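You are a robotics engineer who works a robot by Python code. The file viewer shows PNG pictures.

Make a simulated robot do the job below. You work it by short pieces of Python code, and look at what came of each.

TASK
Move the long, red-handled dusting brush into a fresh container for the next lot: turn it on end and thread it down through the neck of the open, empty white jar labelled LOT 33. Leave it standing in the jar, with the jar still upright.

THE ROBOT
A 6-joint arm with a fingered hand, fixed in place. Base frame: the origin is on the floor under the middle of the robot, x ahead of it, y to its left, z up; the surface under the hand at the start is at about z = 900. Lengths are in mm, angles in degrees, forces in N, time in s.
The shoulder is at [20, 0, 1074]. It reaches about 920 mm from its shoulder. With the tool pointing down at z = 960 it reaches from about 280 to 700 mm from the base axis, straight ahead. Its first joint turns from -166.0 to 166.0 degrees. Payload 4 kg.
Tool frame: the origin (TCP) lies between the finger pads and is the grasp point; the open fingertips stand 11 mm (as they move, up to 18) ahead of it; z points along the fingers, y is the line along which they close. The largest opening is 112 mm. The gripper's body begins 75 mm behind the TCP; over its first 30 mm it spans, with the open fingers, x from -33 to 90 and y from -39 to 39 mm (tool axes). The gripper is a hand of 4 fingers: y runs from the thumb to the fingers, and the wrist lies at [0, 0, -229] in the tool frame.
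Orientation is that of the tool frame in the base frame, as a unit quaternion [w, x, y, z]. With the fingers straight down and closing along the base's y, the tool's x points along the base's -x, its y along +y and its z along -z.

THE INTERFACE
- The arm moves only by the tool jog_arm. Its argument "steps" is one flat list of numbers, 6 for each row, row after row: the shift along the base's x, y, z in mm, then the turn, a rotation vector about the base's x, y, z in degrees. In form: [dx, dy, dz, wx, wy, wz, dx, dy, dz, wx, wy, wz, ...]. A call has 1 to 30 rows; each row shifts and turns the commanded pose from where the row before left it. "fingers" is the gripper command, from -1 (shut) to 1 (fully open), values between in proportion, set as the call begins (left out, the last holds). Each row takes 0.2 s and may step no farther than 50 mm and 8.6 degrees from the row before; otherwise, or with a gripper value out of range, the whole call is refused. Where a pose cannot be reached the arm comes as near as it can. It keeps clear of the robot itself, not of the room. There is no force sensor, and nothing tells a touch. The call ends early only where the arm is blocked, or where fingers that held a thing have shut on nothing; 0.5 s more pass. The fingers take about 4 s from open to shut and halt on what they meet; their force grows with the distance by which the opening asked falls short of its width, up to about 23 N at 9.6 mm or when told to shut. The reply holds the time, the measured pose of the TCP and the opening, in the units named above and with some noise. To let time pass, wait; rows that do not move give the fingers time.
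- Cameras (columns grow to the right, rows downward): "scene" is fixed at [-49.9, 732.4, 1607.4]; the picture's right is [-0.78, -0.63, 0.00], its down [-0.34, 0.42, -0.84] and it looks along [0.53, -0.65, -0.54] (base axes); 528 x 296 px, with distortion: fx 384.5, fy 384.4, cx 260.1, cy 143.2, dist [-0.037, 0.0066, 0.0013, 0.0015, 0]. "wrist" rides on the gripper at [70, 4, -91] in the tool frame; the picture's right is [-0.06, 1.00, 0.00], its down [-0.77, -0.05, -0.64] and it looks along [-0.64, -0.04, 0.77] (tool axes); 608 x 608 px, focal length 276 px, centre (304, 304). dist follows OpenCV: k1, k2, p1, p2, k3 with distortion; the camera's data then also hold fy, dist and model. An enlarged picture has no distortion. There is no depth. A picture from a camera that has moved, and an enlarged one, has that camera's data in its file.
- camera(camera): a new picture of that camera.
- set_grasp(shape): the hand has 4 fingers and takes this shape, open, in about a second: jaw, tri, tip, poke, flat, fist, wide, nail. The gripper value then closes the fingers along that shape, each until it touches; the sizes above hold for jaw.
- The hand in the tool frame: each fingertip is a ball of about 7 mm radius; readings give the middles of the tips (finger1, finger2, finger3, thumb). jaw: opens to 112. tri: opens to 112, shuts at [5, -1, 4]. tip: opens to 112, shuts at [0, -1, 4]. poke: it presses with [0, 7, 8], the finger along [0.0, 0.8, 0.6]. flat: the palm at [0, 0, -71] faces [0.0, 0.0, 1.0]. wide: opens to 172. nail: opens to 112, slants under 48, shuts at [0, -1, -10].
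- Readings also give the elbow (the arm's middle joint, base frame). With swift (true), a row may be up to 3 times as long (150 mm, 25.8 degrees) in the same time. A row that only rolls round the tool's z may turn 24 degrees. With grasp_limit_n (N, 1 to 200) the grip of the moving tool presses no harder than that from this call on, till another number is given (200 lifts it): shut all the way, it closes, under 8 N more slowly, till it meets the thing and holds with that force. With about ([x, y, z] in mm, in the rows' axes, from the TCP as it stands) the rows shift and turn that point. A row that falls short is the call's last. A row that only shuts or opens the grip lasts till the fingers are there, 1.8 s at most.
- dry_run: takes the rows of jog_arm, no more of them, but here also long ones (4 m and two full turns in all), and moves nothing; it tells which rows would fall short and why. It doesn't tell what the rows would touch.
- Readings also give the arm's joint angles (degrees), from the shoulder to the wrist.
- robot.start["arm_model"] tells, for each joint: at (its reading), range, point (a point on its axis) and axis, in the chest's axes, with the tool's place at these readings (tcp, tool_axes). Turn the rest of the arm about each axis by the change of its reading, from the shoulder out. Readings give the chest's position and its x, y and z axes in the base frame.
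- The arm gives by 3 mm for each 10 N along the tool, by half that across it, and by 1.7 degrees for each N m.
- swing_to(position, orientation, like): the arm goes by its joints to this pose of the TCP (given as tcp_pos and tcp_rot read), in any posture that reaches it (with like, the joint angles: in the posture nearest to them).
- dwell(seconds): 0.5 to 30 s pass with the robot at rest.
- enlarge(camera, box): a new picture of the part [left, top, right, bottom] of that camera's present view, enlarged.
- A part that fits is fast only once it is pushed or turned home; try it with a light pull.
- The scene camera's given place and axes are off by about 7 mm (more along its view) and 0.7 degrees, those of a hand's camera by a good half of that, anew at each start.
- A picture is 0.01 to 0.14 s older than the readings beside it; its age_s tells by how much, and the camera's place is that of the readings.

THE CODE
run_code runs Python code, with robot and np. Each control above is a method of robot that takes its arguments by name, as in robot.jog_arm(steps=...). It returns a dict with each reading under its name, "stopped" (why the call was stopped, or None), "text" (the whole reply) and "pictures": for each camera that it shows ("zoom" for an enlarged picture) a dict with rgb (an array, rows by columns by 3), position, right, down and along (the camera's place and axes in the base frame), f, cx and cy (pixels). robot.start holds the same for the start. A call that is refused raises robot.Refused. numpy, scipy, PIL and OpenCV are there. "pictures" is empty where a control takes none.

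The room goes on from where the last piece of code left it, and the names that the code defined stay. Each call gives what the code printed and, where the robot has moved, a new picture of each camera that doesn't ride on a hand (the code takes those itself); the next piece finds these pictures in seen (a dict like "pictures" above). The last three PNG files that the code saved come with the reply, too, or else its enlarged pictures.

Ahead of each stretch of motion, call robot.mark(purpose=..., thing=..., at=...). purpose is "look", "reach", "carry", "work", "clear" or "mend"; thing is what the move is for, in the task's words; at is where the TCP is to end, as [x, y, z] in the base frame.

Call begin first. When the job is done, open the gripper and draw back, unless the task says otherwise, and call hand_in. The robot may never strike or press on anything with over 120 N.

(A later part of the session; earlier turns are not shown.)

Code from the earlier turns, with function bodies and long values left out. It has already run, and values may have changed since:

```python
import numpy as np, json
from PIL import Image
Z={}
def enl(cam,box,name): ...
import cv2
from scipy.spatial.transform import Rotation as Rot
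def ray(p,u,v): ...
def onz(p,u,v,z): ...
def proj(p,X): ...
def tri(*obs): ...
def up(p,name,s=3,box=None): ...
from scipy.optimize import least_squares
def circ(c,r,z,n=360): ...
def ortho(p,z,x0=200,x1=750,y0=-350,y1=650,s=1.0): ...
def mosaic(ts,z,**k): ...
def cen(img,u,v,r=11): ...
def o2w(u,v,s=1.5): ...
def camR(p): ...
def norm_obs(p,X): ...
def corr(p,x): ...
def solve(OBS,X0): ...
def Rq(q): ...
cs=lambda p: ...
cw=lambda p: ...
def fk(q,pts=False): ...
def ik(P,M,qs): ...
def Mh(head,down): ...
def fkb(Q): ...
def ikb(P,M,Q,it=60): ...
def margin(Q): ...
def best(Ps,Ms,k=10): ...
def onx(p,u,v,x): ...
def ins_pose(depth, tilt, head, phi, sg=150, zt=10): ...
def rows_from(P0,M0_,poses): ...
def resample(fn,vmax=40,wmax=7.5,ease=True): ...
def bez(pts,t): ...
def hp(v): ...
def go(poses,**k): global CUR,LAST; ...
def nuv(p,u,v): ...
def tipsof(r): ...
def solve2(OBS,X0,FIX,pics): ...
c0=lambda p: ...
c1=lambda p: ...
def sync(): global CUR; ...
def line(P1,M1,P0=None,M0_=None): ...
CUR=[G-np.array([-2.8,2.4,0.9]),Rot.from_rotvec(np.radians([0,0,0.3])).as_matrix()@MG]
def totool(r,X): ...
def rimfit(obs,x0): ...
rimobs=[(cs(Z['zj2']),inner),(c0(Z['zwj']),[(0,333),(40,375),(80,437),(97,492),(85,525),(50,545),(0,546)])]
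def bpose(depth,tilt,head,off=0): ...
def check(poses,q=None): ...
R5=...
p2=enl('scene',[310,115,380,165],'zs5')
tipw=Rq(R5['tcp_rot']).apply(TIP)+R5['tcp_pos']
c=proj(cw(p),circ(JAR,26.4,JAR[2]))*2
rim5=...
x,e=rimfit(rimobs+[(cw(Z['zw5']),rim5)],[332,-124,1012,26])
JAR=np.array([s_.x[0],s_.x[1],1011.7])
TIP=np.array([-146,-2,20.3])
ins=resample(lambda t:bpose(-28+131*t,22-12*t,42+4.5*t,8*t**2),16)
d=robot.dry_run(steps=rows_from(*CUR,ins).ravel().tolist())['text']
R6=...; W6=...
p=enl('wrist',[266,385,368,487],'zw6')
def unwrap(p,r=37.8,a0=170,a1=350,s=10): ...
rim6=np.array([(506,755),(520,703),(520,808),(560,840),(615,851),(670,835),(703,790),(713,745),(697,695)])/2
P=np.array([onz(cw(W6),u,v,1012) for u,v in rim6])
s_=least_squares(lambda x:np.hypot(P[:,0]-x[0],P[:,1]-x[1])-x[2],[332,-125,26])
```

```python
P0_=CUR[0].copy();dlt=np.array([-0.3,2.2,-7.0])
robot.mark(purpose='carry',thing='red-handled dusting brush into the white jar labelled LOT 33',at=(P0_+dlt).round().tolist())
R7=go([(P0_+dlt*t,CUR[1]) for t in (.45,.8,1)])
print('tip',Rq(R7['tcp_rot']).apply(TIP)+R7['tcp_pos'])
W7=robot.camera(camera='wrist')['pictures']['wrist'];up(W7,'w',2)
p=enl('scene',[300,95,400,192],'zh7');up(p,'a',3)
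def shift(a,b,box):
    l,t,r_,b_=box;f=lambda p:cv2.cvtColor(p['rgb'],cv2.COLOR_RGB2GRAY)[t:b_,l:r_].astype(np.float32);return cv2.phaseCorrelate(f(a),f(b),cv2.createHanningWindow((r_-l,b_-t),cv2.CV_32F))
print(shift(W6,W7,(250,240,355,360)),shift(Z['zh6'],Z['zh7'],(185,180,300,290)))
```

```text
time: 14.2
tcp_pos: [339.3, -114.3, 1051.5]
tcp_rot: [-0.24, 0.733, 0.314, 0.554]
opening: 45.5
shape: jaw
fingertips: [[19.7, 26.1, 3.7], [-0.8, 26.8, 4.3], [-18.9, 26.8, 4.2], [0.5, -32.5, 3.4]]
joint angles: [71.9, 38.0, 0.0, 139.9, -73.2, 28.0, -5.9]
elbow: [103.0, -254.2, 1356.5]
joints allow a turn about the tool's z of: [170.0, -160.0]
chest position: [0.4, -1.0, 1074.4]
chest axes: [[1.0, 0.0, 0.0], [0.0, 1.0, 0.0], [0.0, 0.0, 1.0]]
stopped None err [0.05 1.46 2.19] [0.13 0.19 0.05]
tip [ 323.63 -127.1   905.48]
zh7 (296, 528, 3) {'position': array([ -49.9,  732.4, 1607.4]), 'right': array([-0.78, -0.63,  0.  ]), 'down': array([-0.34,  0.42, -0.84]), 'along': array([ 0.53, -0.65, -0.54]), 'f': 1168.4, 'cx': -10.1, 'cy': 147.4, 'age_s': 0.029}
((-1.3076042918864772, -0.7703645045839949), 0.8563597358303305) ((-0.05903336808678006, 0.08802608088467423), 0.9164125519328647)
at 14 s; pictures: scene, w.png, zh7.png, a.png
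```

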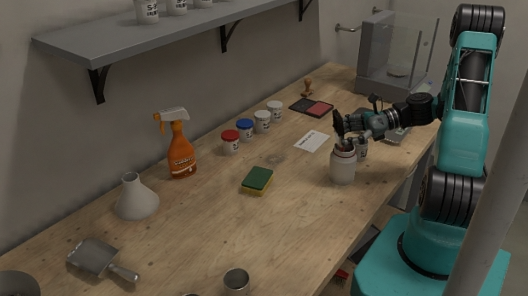

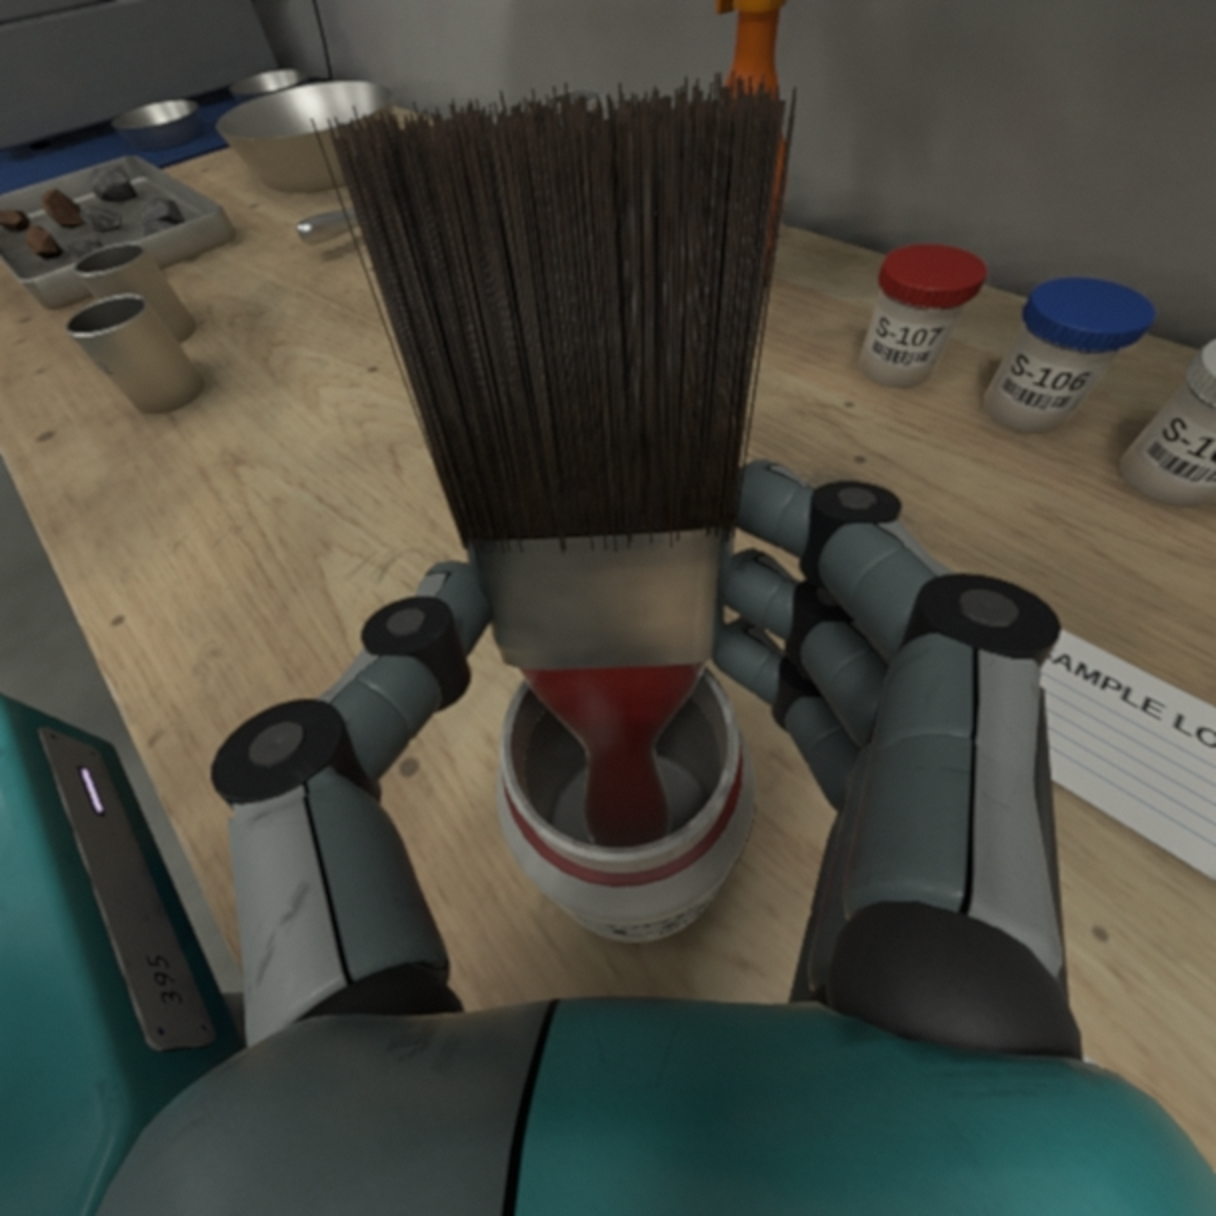

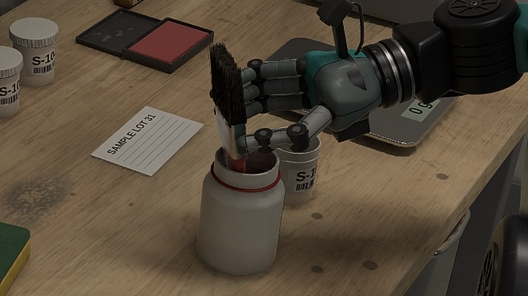

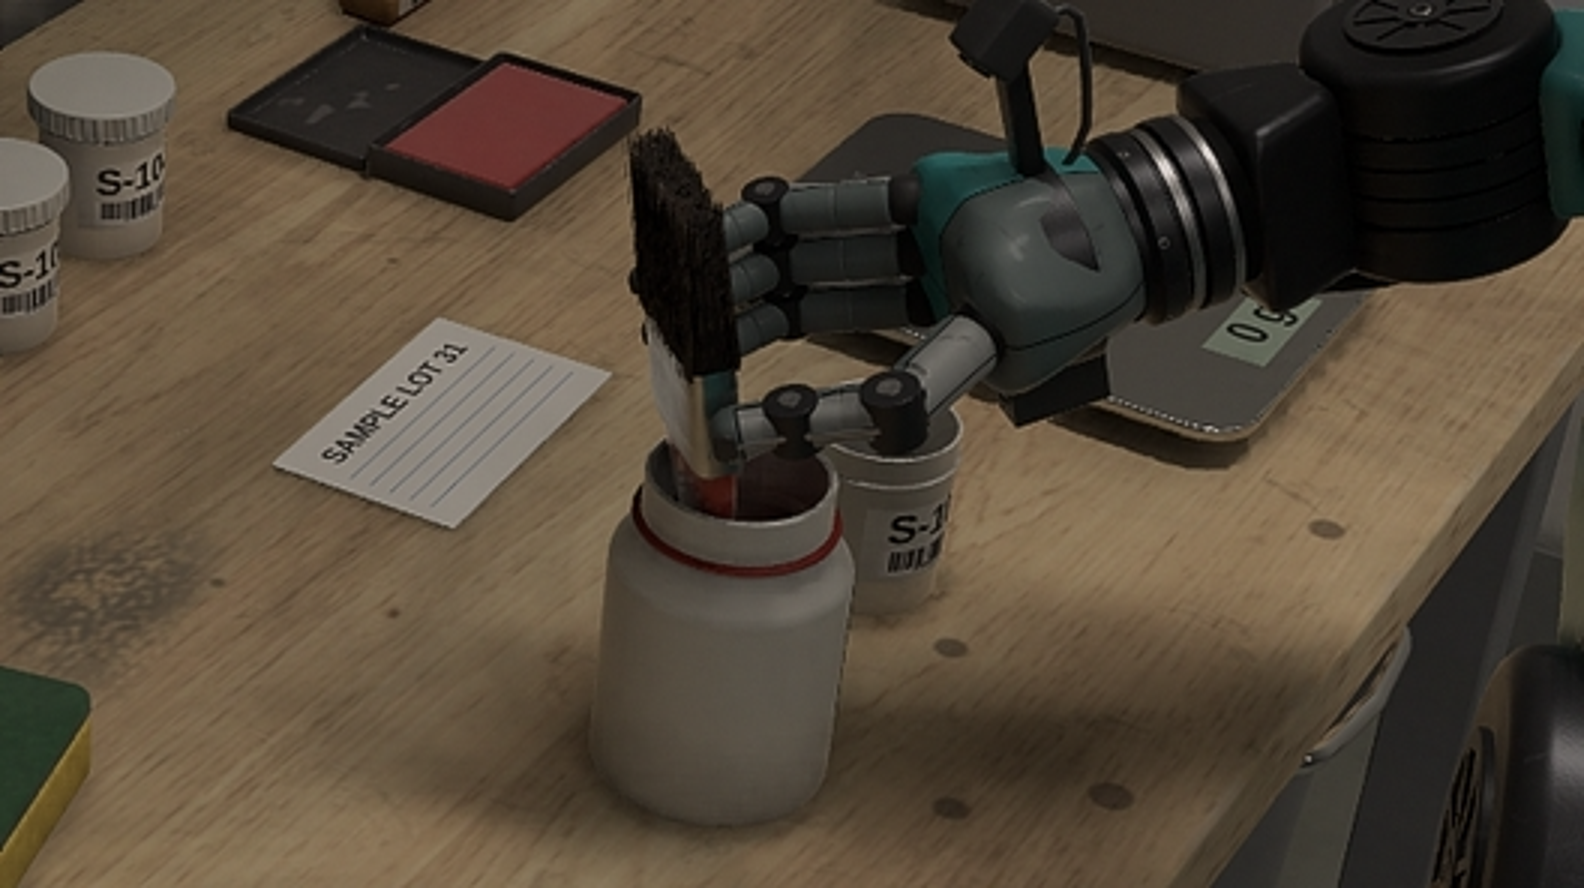

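```python
robot.mark(purpose='clear',thing='red-handled dusting brush',at=CUR[0].round().tolist())
R8=go([(CUR[0],CUR[1])],fingers=0.7)
W8=robot.camera(camera='wrist')['pictures']['wrist'];up(W8,'w',2)
p=enl('scene',[300,95,400,192],'zh8');up(p,'a',3)
zt=CUR[1][:,2]
out=resample(lambda t:hp(bez([[*CUR[0],46.5,15.7],[*(CUR[0]-55*zt),50,17],[292,-235,1110,58,25]],t)),25)
check(out)
```

```text
time: 16.2
tcp_pos: [339.3, -114.4, 1051.5]
tcp_rot: [-0.24, 0.733, 0.314, 0.554]
opening: 93.6
shape: jaw
fingertips: [[19.1, 54.1, 3.7], [-0.5, 54.0, 4.9], [-18.8, 54.9, 5.6], [-0.3, -56.0, 3.0]]
joint angles: [71.9, 38.0, 0.0, 139.9, -73.2, 28.0, -5.9]
elbow: [103.0, -254.2, 1356.5]
joints allow a turn about the tool's z of: [170.0, -160.0]
chest position: [0.4, -1.0, 1074.4]
chest axes: [[1.0, 0.0, 0.0], [0.0, 1.0, 0.0], [0.0, 0.0, 1.0]]
stopped None err [0.05 1.36 2.19] [0.13 0.19 0.05]
zh8 (296, 528, 3) {'position': array([ -49.9,  732.4, 1607.4]), 'right': array([-0.78, -0.63,  0.  ]), 'down': array([-0.34,  0.42, -0.84]), 'along': array([ 0.53, -0.65, -0.54]), 'f': 1168.4, 'cx': -10.1, 'cy': 147.4, 'age_s': 0.032}
[ 332. -124. 1053.] [ 73.  38. 138. -74.  31.  -5.] e0.0 m9 tip [ 316. -138.  907.] wr [ 183. -286. 1116.]
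[ 319. -143. 1061.] [ 76.  37. 134. -75.  36.  -1.] e0.0 m9 tip [ 302. -160.  916.] wr [ 176. -308. 1129.]
[ 310. -163. 1071.] [ 77.  36. 129. -78.  40.   4.] e0.0 m6 tip [ 291. -183.  926.] wr [ 173. -331. 1144.]
[ 303. -183. 1082.] [ 78.  36. 123. -82.  44.  10.] e0.0 m2 tip [ 282. -207.  938.] wr [ 173. -355. 1161.]
[ 297. -204. 1093.] [ 79.  37. 116. -84.  48.  17.] e19.4 m0 tip [ 275. -232.  950.] wr [ 175. -379. 1175.]
[ 294. -225. 1104.] [ 79.  38. 108. -84.  50.  26.] e59.9 m0 tip [ 270. -258.  963.] wr [ 178. -407. 1187.]
[ 292. -235. 1110.] [ 79.  39. 103. -84.  52.  30.] e84.1 m0 tip [ 267. -271.  969.] wr [ 179. -422. 1193.]
at 16 s; pictures: scene, w.png, zh8.png, a.png
```

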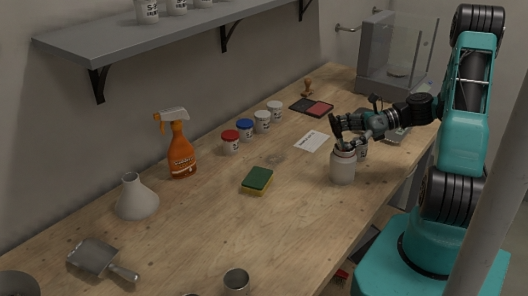

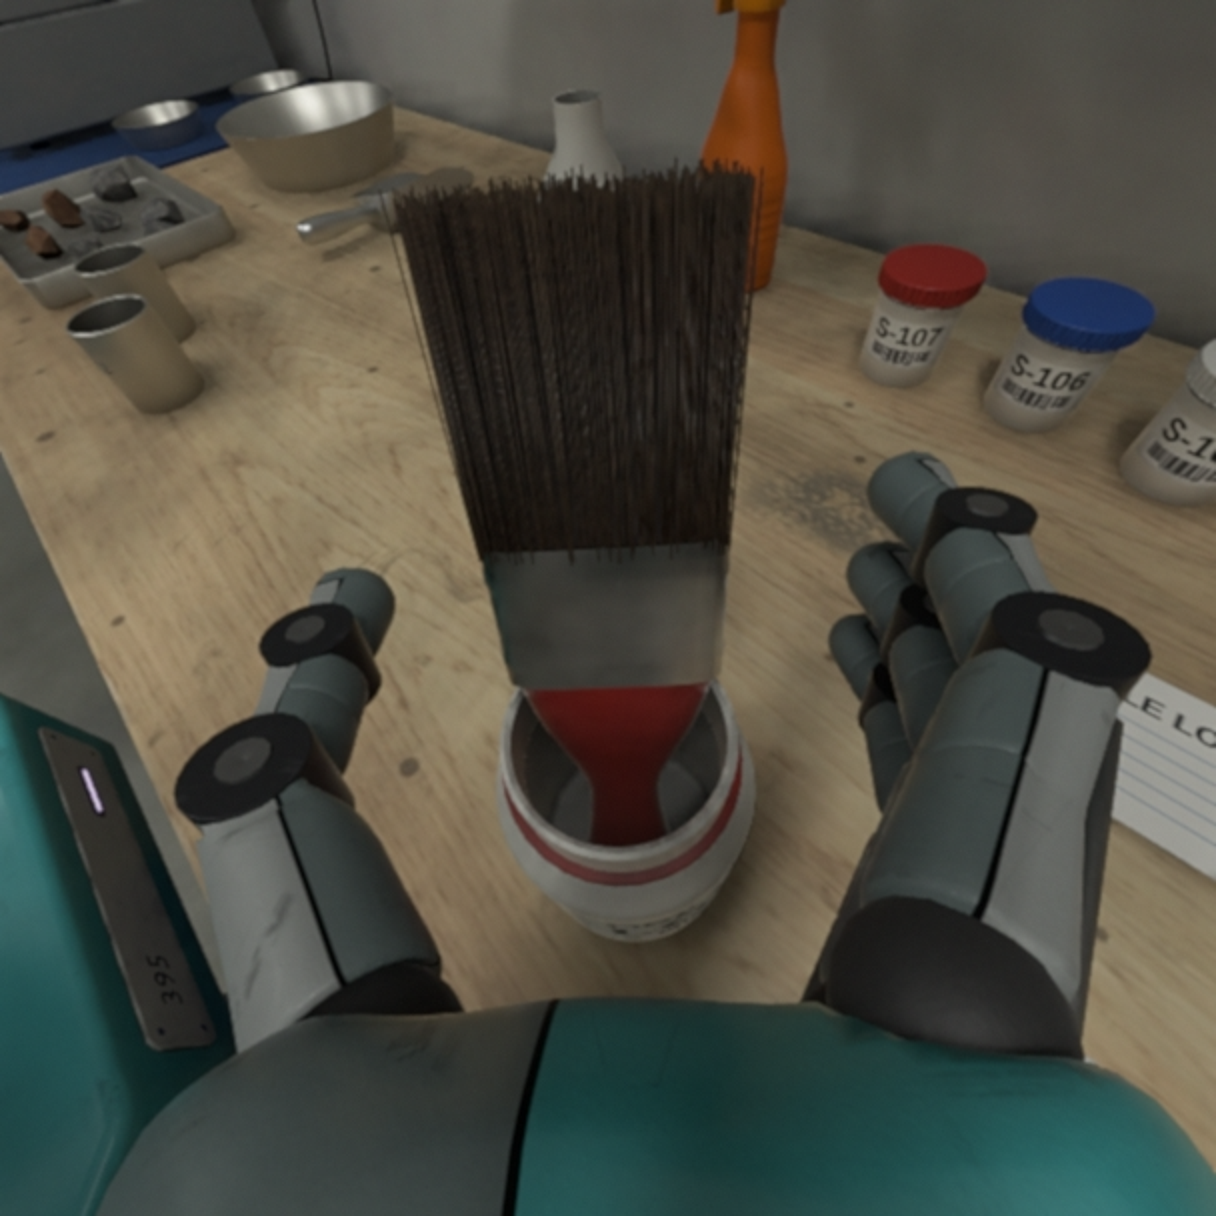

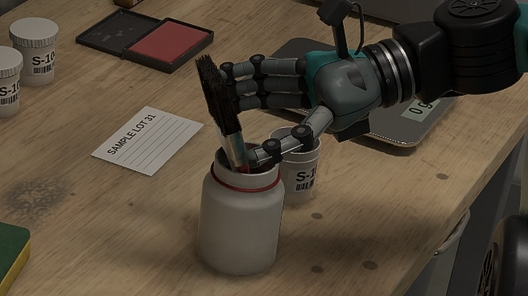

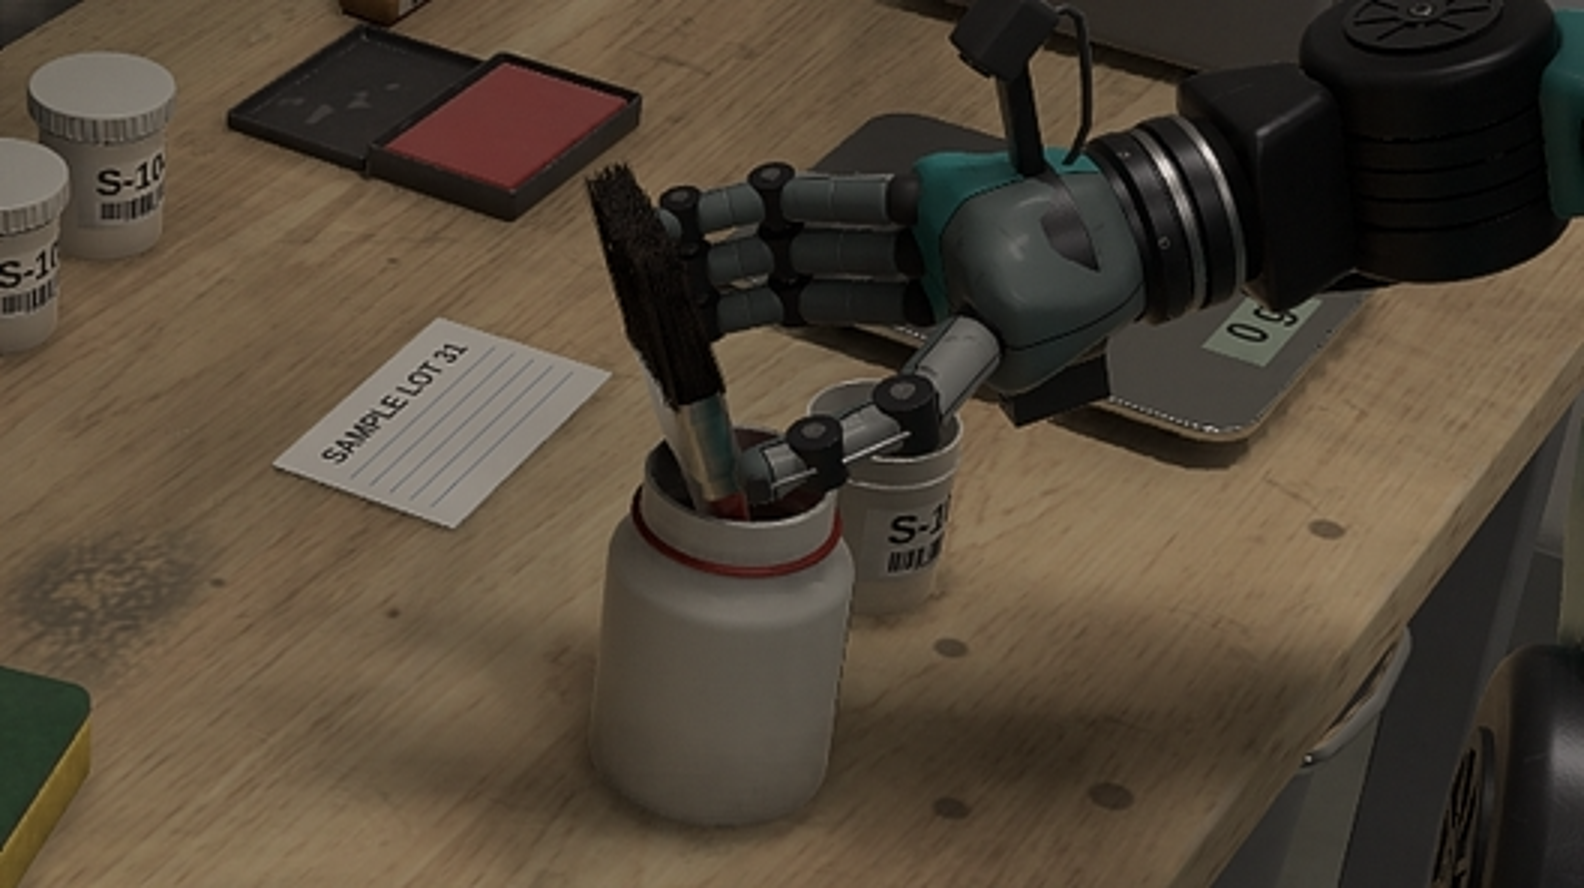

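```python
# brush-fixed points seen lying (view W1) -> pose now
pa=enl('wrist',[180,70,400,290],'zw8a');pb=enl('wrist',[230,255,400,425],'zw8b');ps=enl('scene',[315,108,375,168],'zs8')
up(pa,'a',2);up(pb,'b',2);up(ps,'c',3)
```

```text
zw8a (608, 608, 3) {'position': array([ 297.2, -170.3, 1144.1]), 'right': array([ 0.71, -0.7 , -0.06]), 'down': array([-0.61, -0.56, -0.56]), 'along': array([ 0.36,  0.44, -0.83]), 'f': 763.7, 'cx': 342.7, 'cy': 646.7, 'age_s': 0.021}
zw8b (608, 608, 3) {'position': array([ 297.2, -170.3, 1144.1]), 'right': array([ 0.71, -0.7 , -0.06]), 'down': array([-0.61, -0.56, -0.56]), 'along': array([ 0.36,  0.44, -0.83]), 'f': 988.3, 'cx': 264.7, 'cy': 175.2, 'age_s': 0.021}
zs8 (296, 528, 3) {'position': array([ -49.9,  732.4, 1607.4]), 'right': array([-0.78, -0.63,  0.  ]), 'down': array([-0.34,  0.42, -0.84]), 'along': array([ 0.53, -0.65, -0.54]), 'f': 1893.1, 'cx': -154.9, 'cy': 173.9, 'age_s': 0.032}
at 16 s; pictures: a.png, b.png, c.png
```

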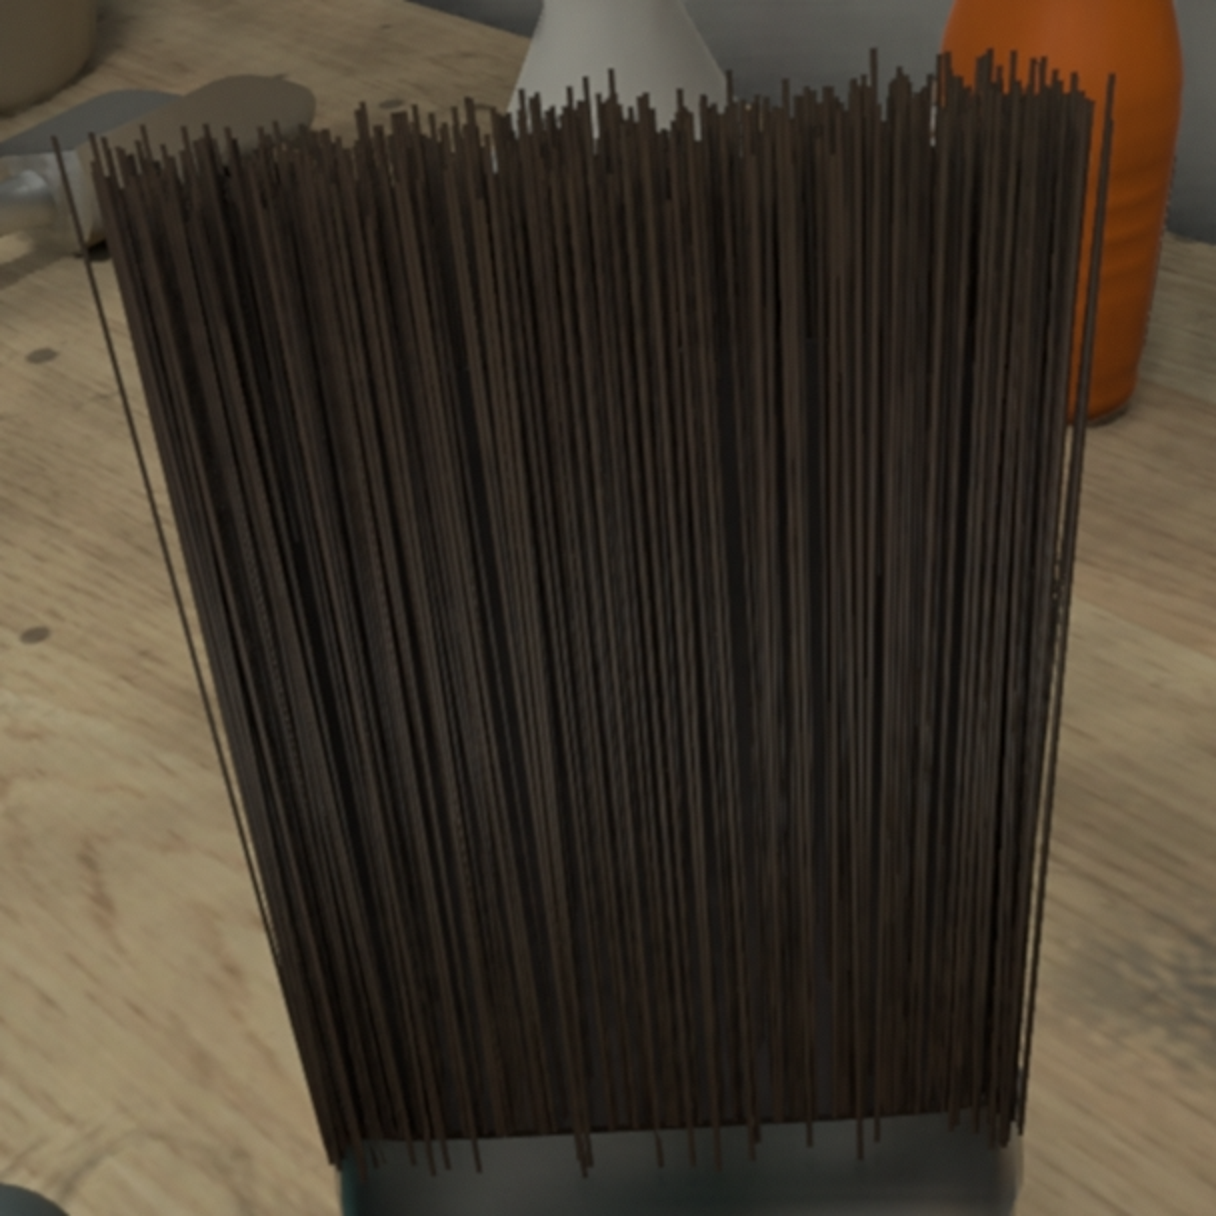

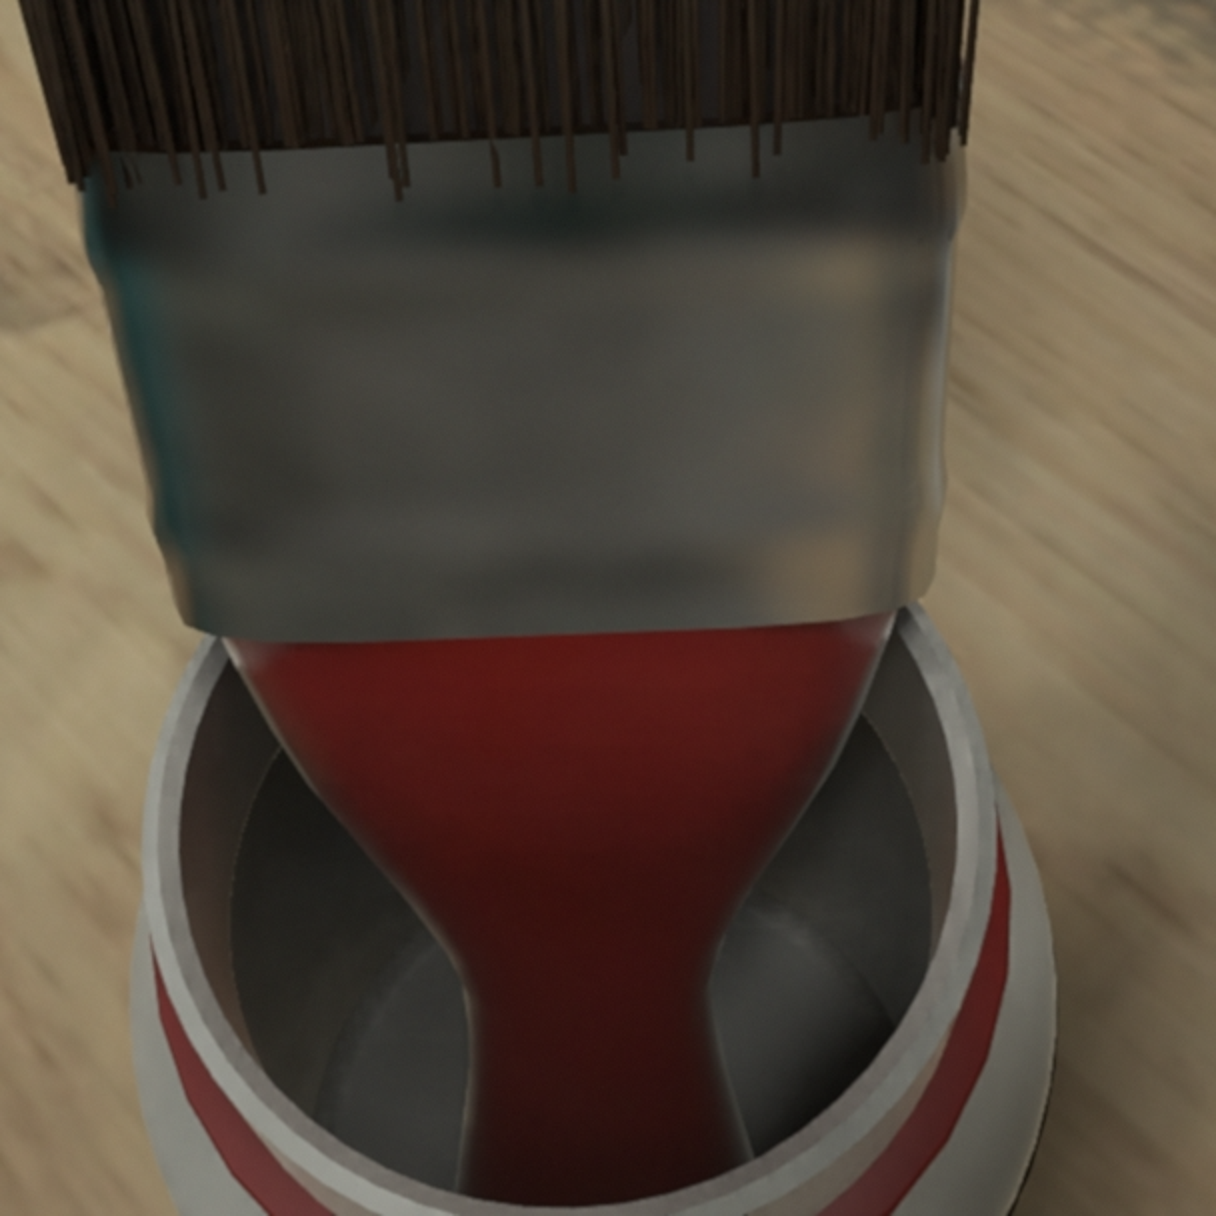

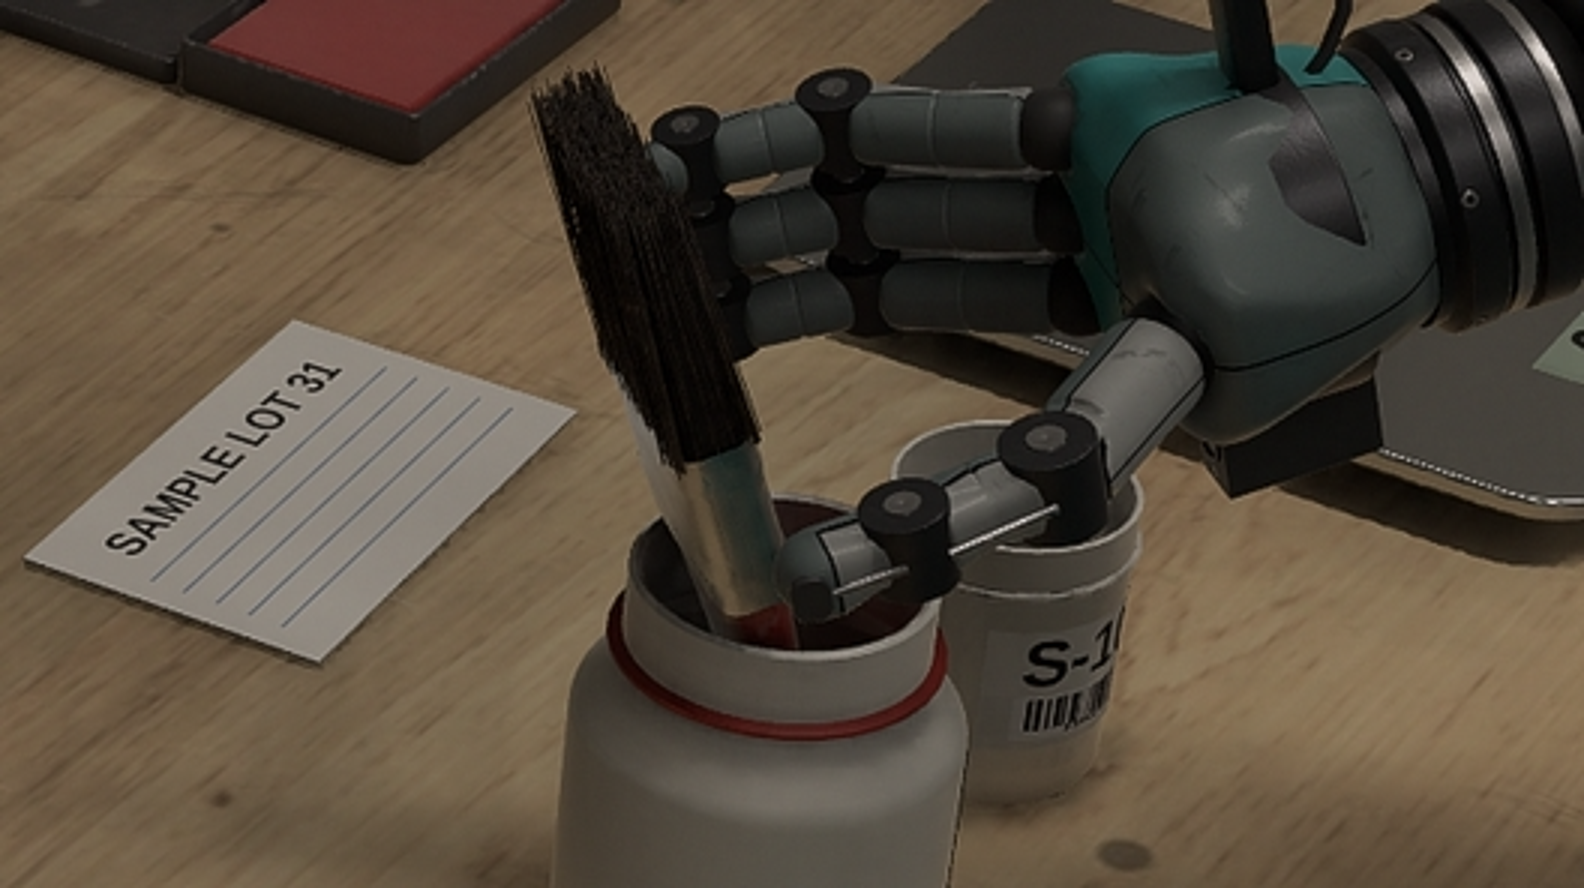

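```python
c=c1(Z['zw1'])
model=np.array([onz(c,u/2,v/2,z) for u,v,z in [(213,107,915.7),(935,76,915.7),(544,855,917),(408,1100,913),(832,1090,913),(620,1111,917)]])
obs=[(pa,55,137),(pa,1112,75),(pb,399,200),(pb,185,622),(pb,930,588),(pb,560,634)]
cen_=model.mean(0);Rinit=Rot.from_matrix(Mh(46,18)@Mh(106,90).T)
def T(x,X): return (Rot.from_rotvec(x[3:])*Rinit).apply(X-cen_)+x[:3]
s_=least_squares(lambda x:np.concatenate([proj(cw(p),X)[0]-[u/2,v/2] for (p,u,v),X in zip(obs,T(x,model))]),[345,-110,1065,0,0,0])
tipn=T(s_.x,np.array([583.4,197.8,908.5]));top=T(s_.x,np.array([522.7,410,908.5]));ax=(top-tipn)/np.linalg.norm(top-tipn)
print(s_.fun,'tip',tipn,'r',np.linalg.norm(tipn[:2]-JAR[:2]),'top',top,'tilt',np.degrees(np.arccos(ax[2])))
out=resample(lambda t:hp(bez([[*CUR[0],46.5,15.7],[*(CUR[0]-55*zt),47,18],[295,-225,1110,40,28]],t)),25)
check(out);print(robot.dry_run(steps=rows_from(*CUR,out).ravel().tolist())['text'])
```

```text
[ 0.42  1.12  0.01 -1.03  1.36  0.41 -1.64 -0.59  0.88 -0.94 -1.42  0.91] tip [ 308.25 -148.09  904.4 ] r 33.32552144157015 top [ 361.36  -91.36 1110.98] tilt 20.617110471490957
[ 332. -124. 1053.] [ 74.  37. 139. -73.  30.  -5.] e0.0 m8 tip [ 316. -138.  907.] wr [ 181. -283. 1117.]
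[ 320. -141. 1061.] [ 76.  35. 137. -74.  33.  -2.] e0.0 m10 tip [ 301. -158.  915.] wr [ 169. -298. 1130.]
[ 311. -159. 1070.] [ 79.  33. 134. -75.  36.   1.] e0.0 m9 tip [ 289. -179.  926.] wr [ 160. -313. 1147.]
[ 304. -178. 1081.] [ 80.  31. 131. -76.  38.   6.] e0.0 m8 tip [ 278. -201.  938.] wr [ 152. -326. 1166.]
[ 300. -197. 1092.] [ 82.  30. 127. -77.  39.  11.] e0.0 m7 tip [ 268. -223.  951.] wr [ 146. -338. 1186.]
[ 296. -216. 1104.] [ 83.  28. 124. -78.  40.  16.] e0.0 m6 tip [ 259. -245.  964.] wr [ 142. -349. 1207.]
[ 295. -225. 1110.] [ 83.  27. 122. -78.  41.  19.] e0.0 m6 tip [ 255. -256.  972.] wr [ 140. -355. 1217.]
every row is in reach
fingertips at the last pose, as now bent (base frame): [[339.0, -258.0, 1126.0], [333.0, -264.0, 1108.0], [326.0, -269.0, 1092.0], [261.0, -180.0, 1109.0]]
at 16 s; pictures: scene
```

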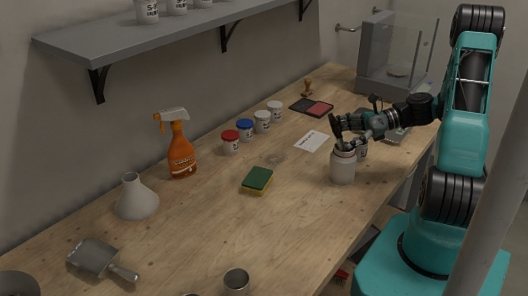

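```python
robot.mark(purpose='clear',thing='red-handled dusting brush',at=[295,-225,1110])
R9=go(out,fingers=1)
W9=robot.camera(camera='wrist')['pictures']['wrist']
u,v=proj(cw(W9),[331,-150,950])[0];print(u,v)
p=robot.enlarge(camera='wrist',box=[int(u-55),int(v-55),int(u+55),int(v+55)])['pictures']['zoom']
Image.fromarray(unwrap(cw(p),a0=190,a1=350,s=7)).save('b.png')
up(W9,'w',2)
p=robot.enlarge(camera='scene',box=[300,95,400,192])['pictures']['zoom'];up(p,'a',3)
```

```text
time: 18.0
tcp_pos: [294.9, -225.5, 1111.4]
tcp_rot: [-0.179, 0.805, 0.294, 0.482]
opening: 111.5
shape: jaw
fingertips: [[19.0, 62.3, 3.8], [0.3, 62.5, 5.3], [-19.8, 63.0, 3.5], [0.0, -64.7, 2.7]]
joint angles: [82.8, 27.3, 0.0, 121.0, -78.8, 41.2, 19.2]
elbow: [44.4, -211.5, 1402.4]
joints allow a turn about the tool's z of: [150.0, -190.0]
chest position: [0.4, -1.0, 1074.4]
chest axes: [[1.0, 0.0, 0.0], [0.0, 1.0, 0.0], [0.0, 0.0, 1.0]]
stopped None err [-0.1 -0.5  1.4] [0.16 0.24 0.29]
280.48593352153273 297.01439398613934
at 18 s; pictures: scene, b.png, w.png, a.png
```

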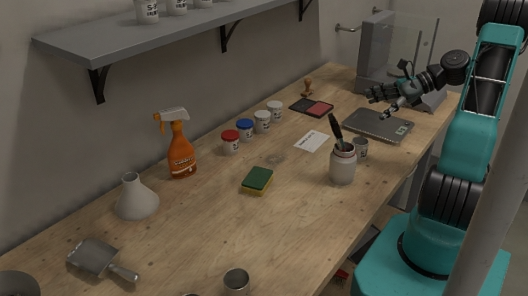

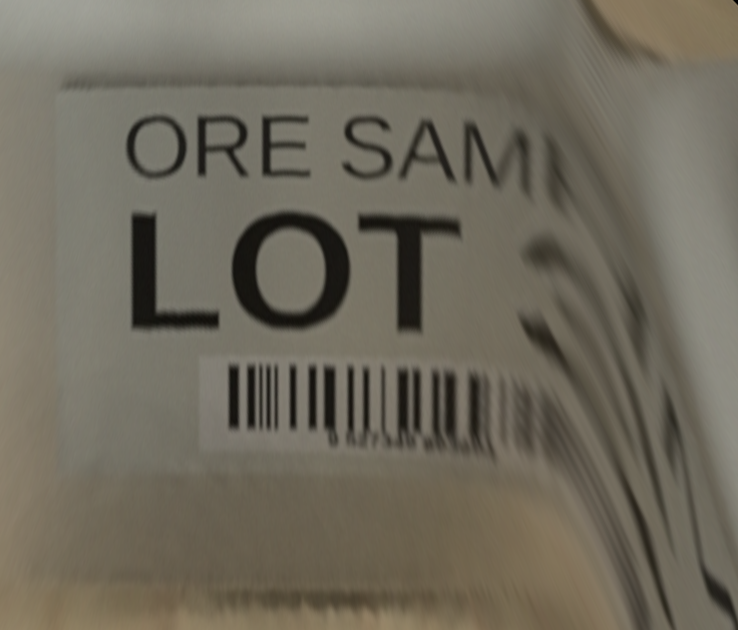

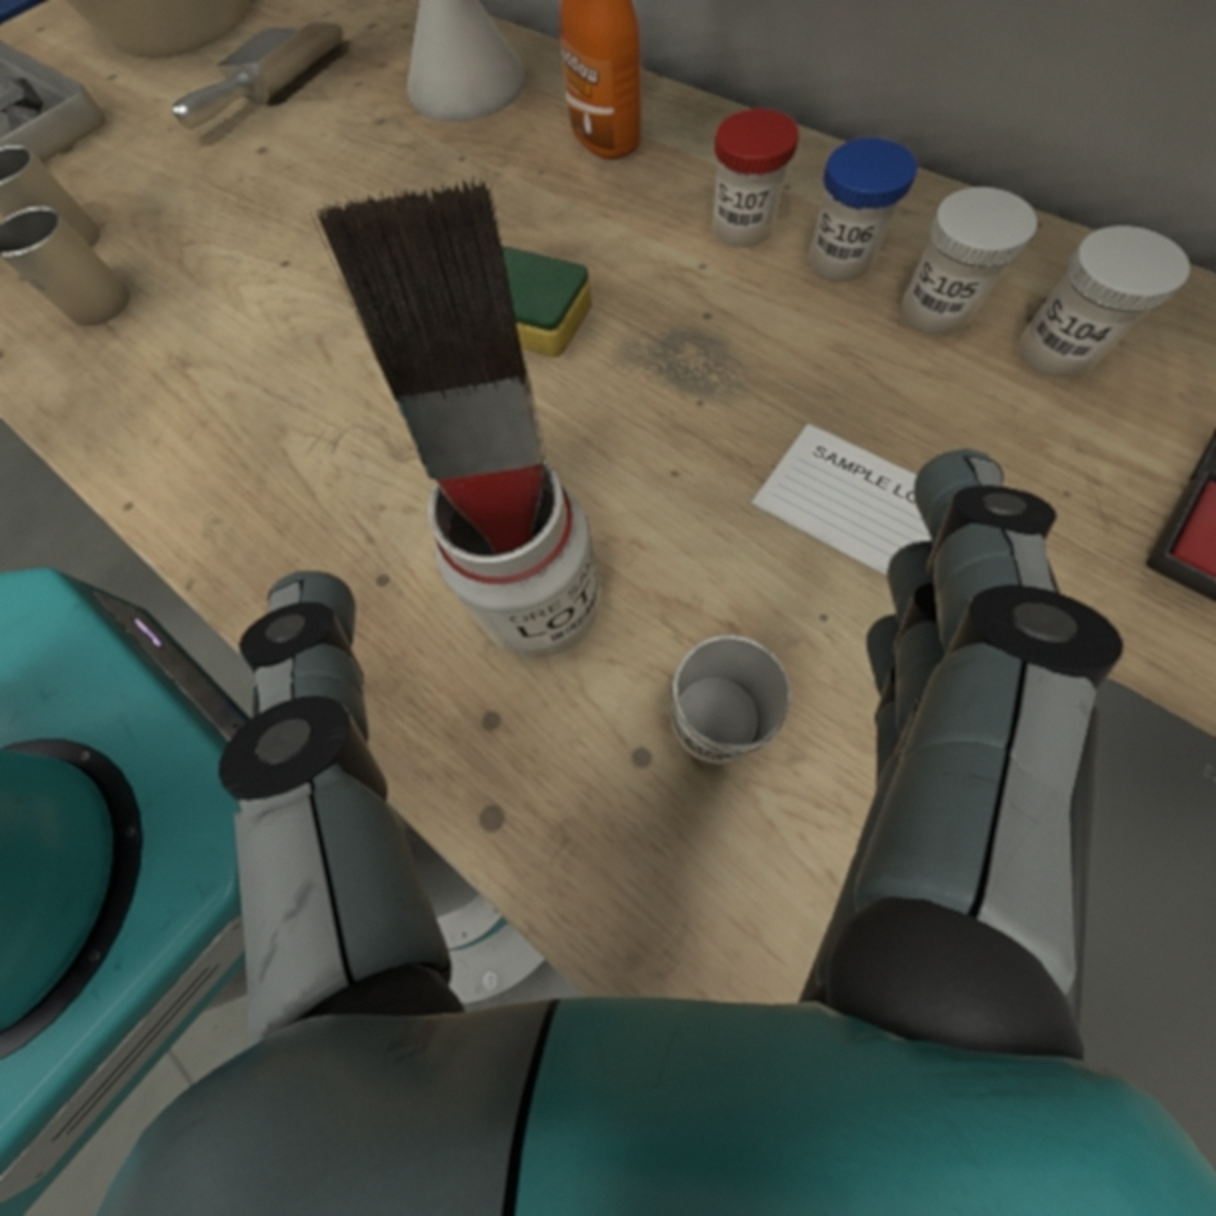

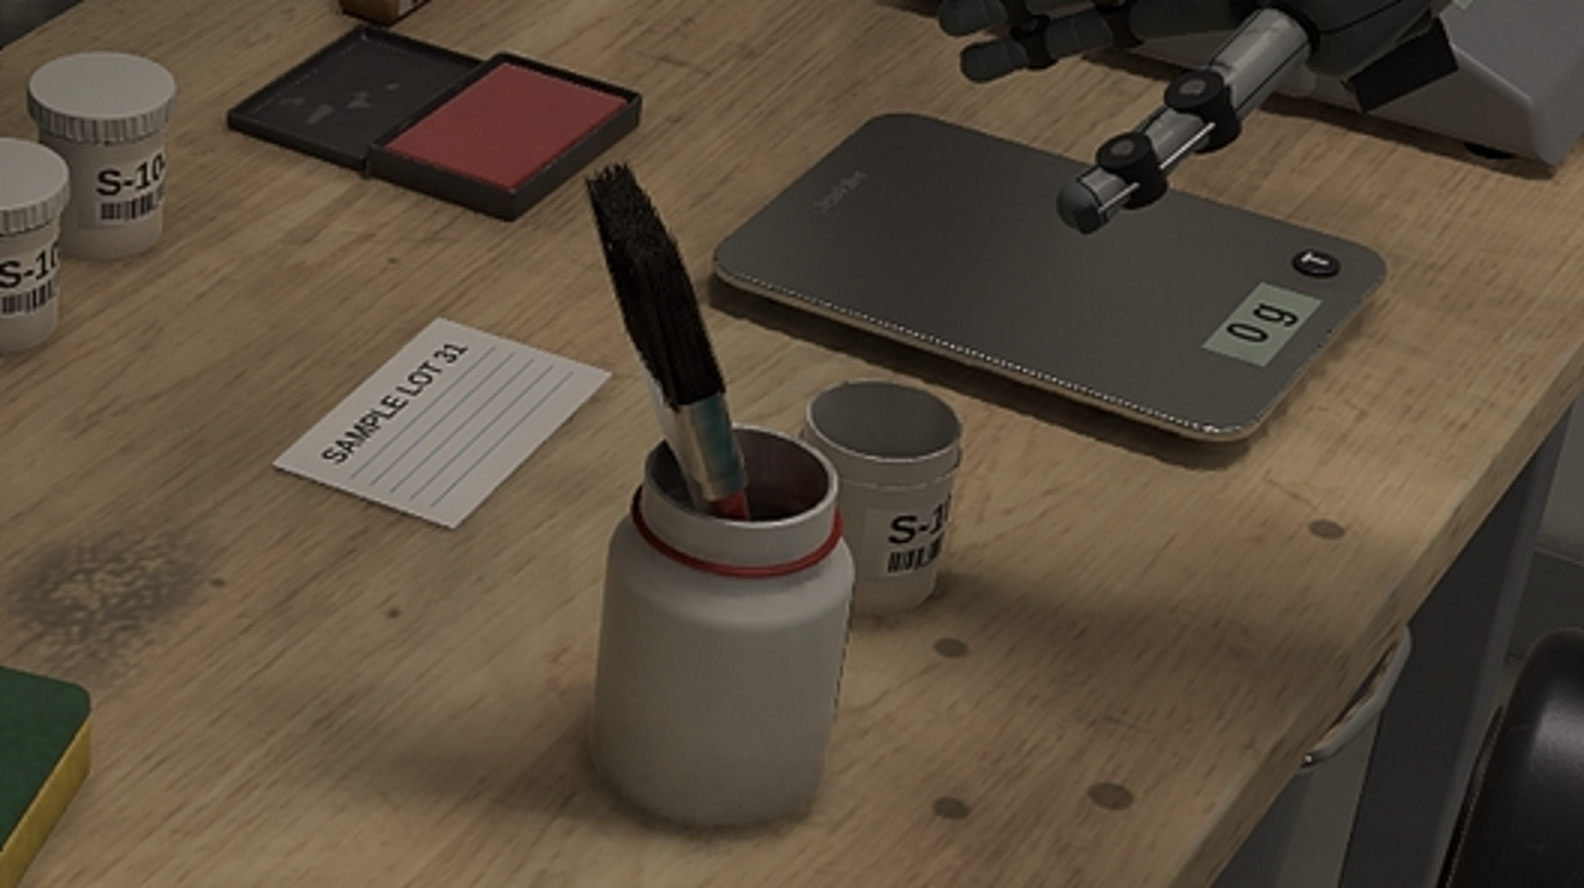

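Request:
hand_in()

```text
Handed in.
```

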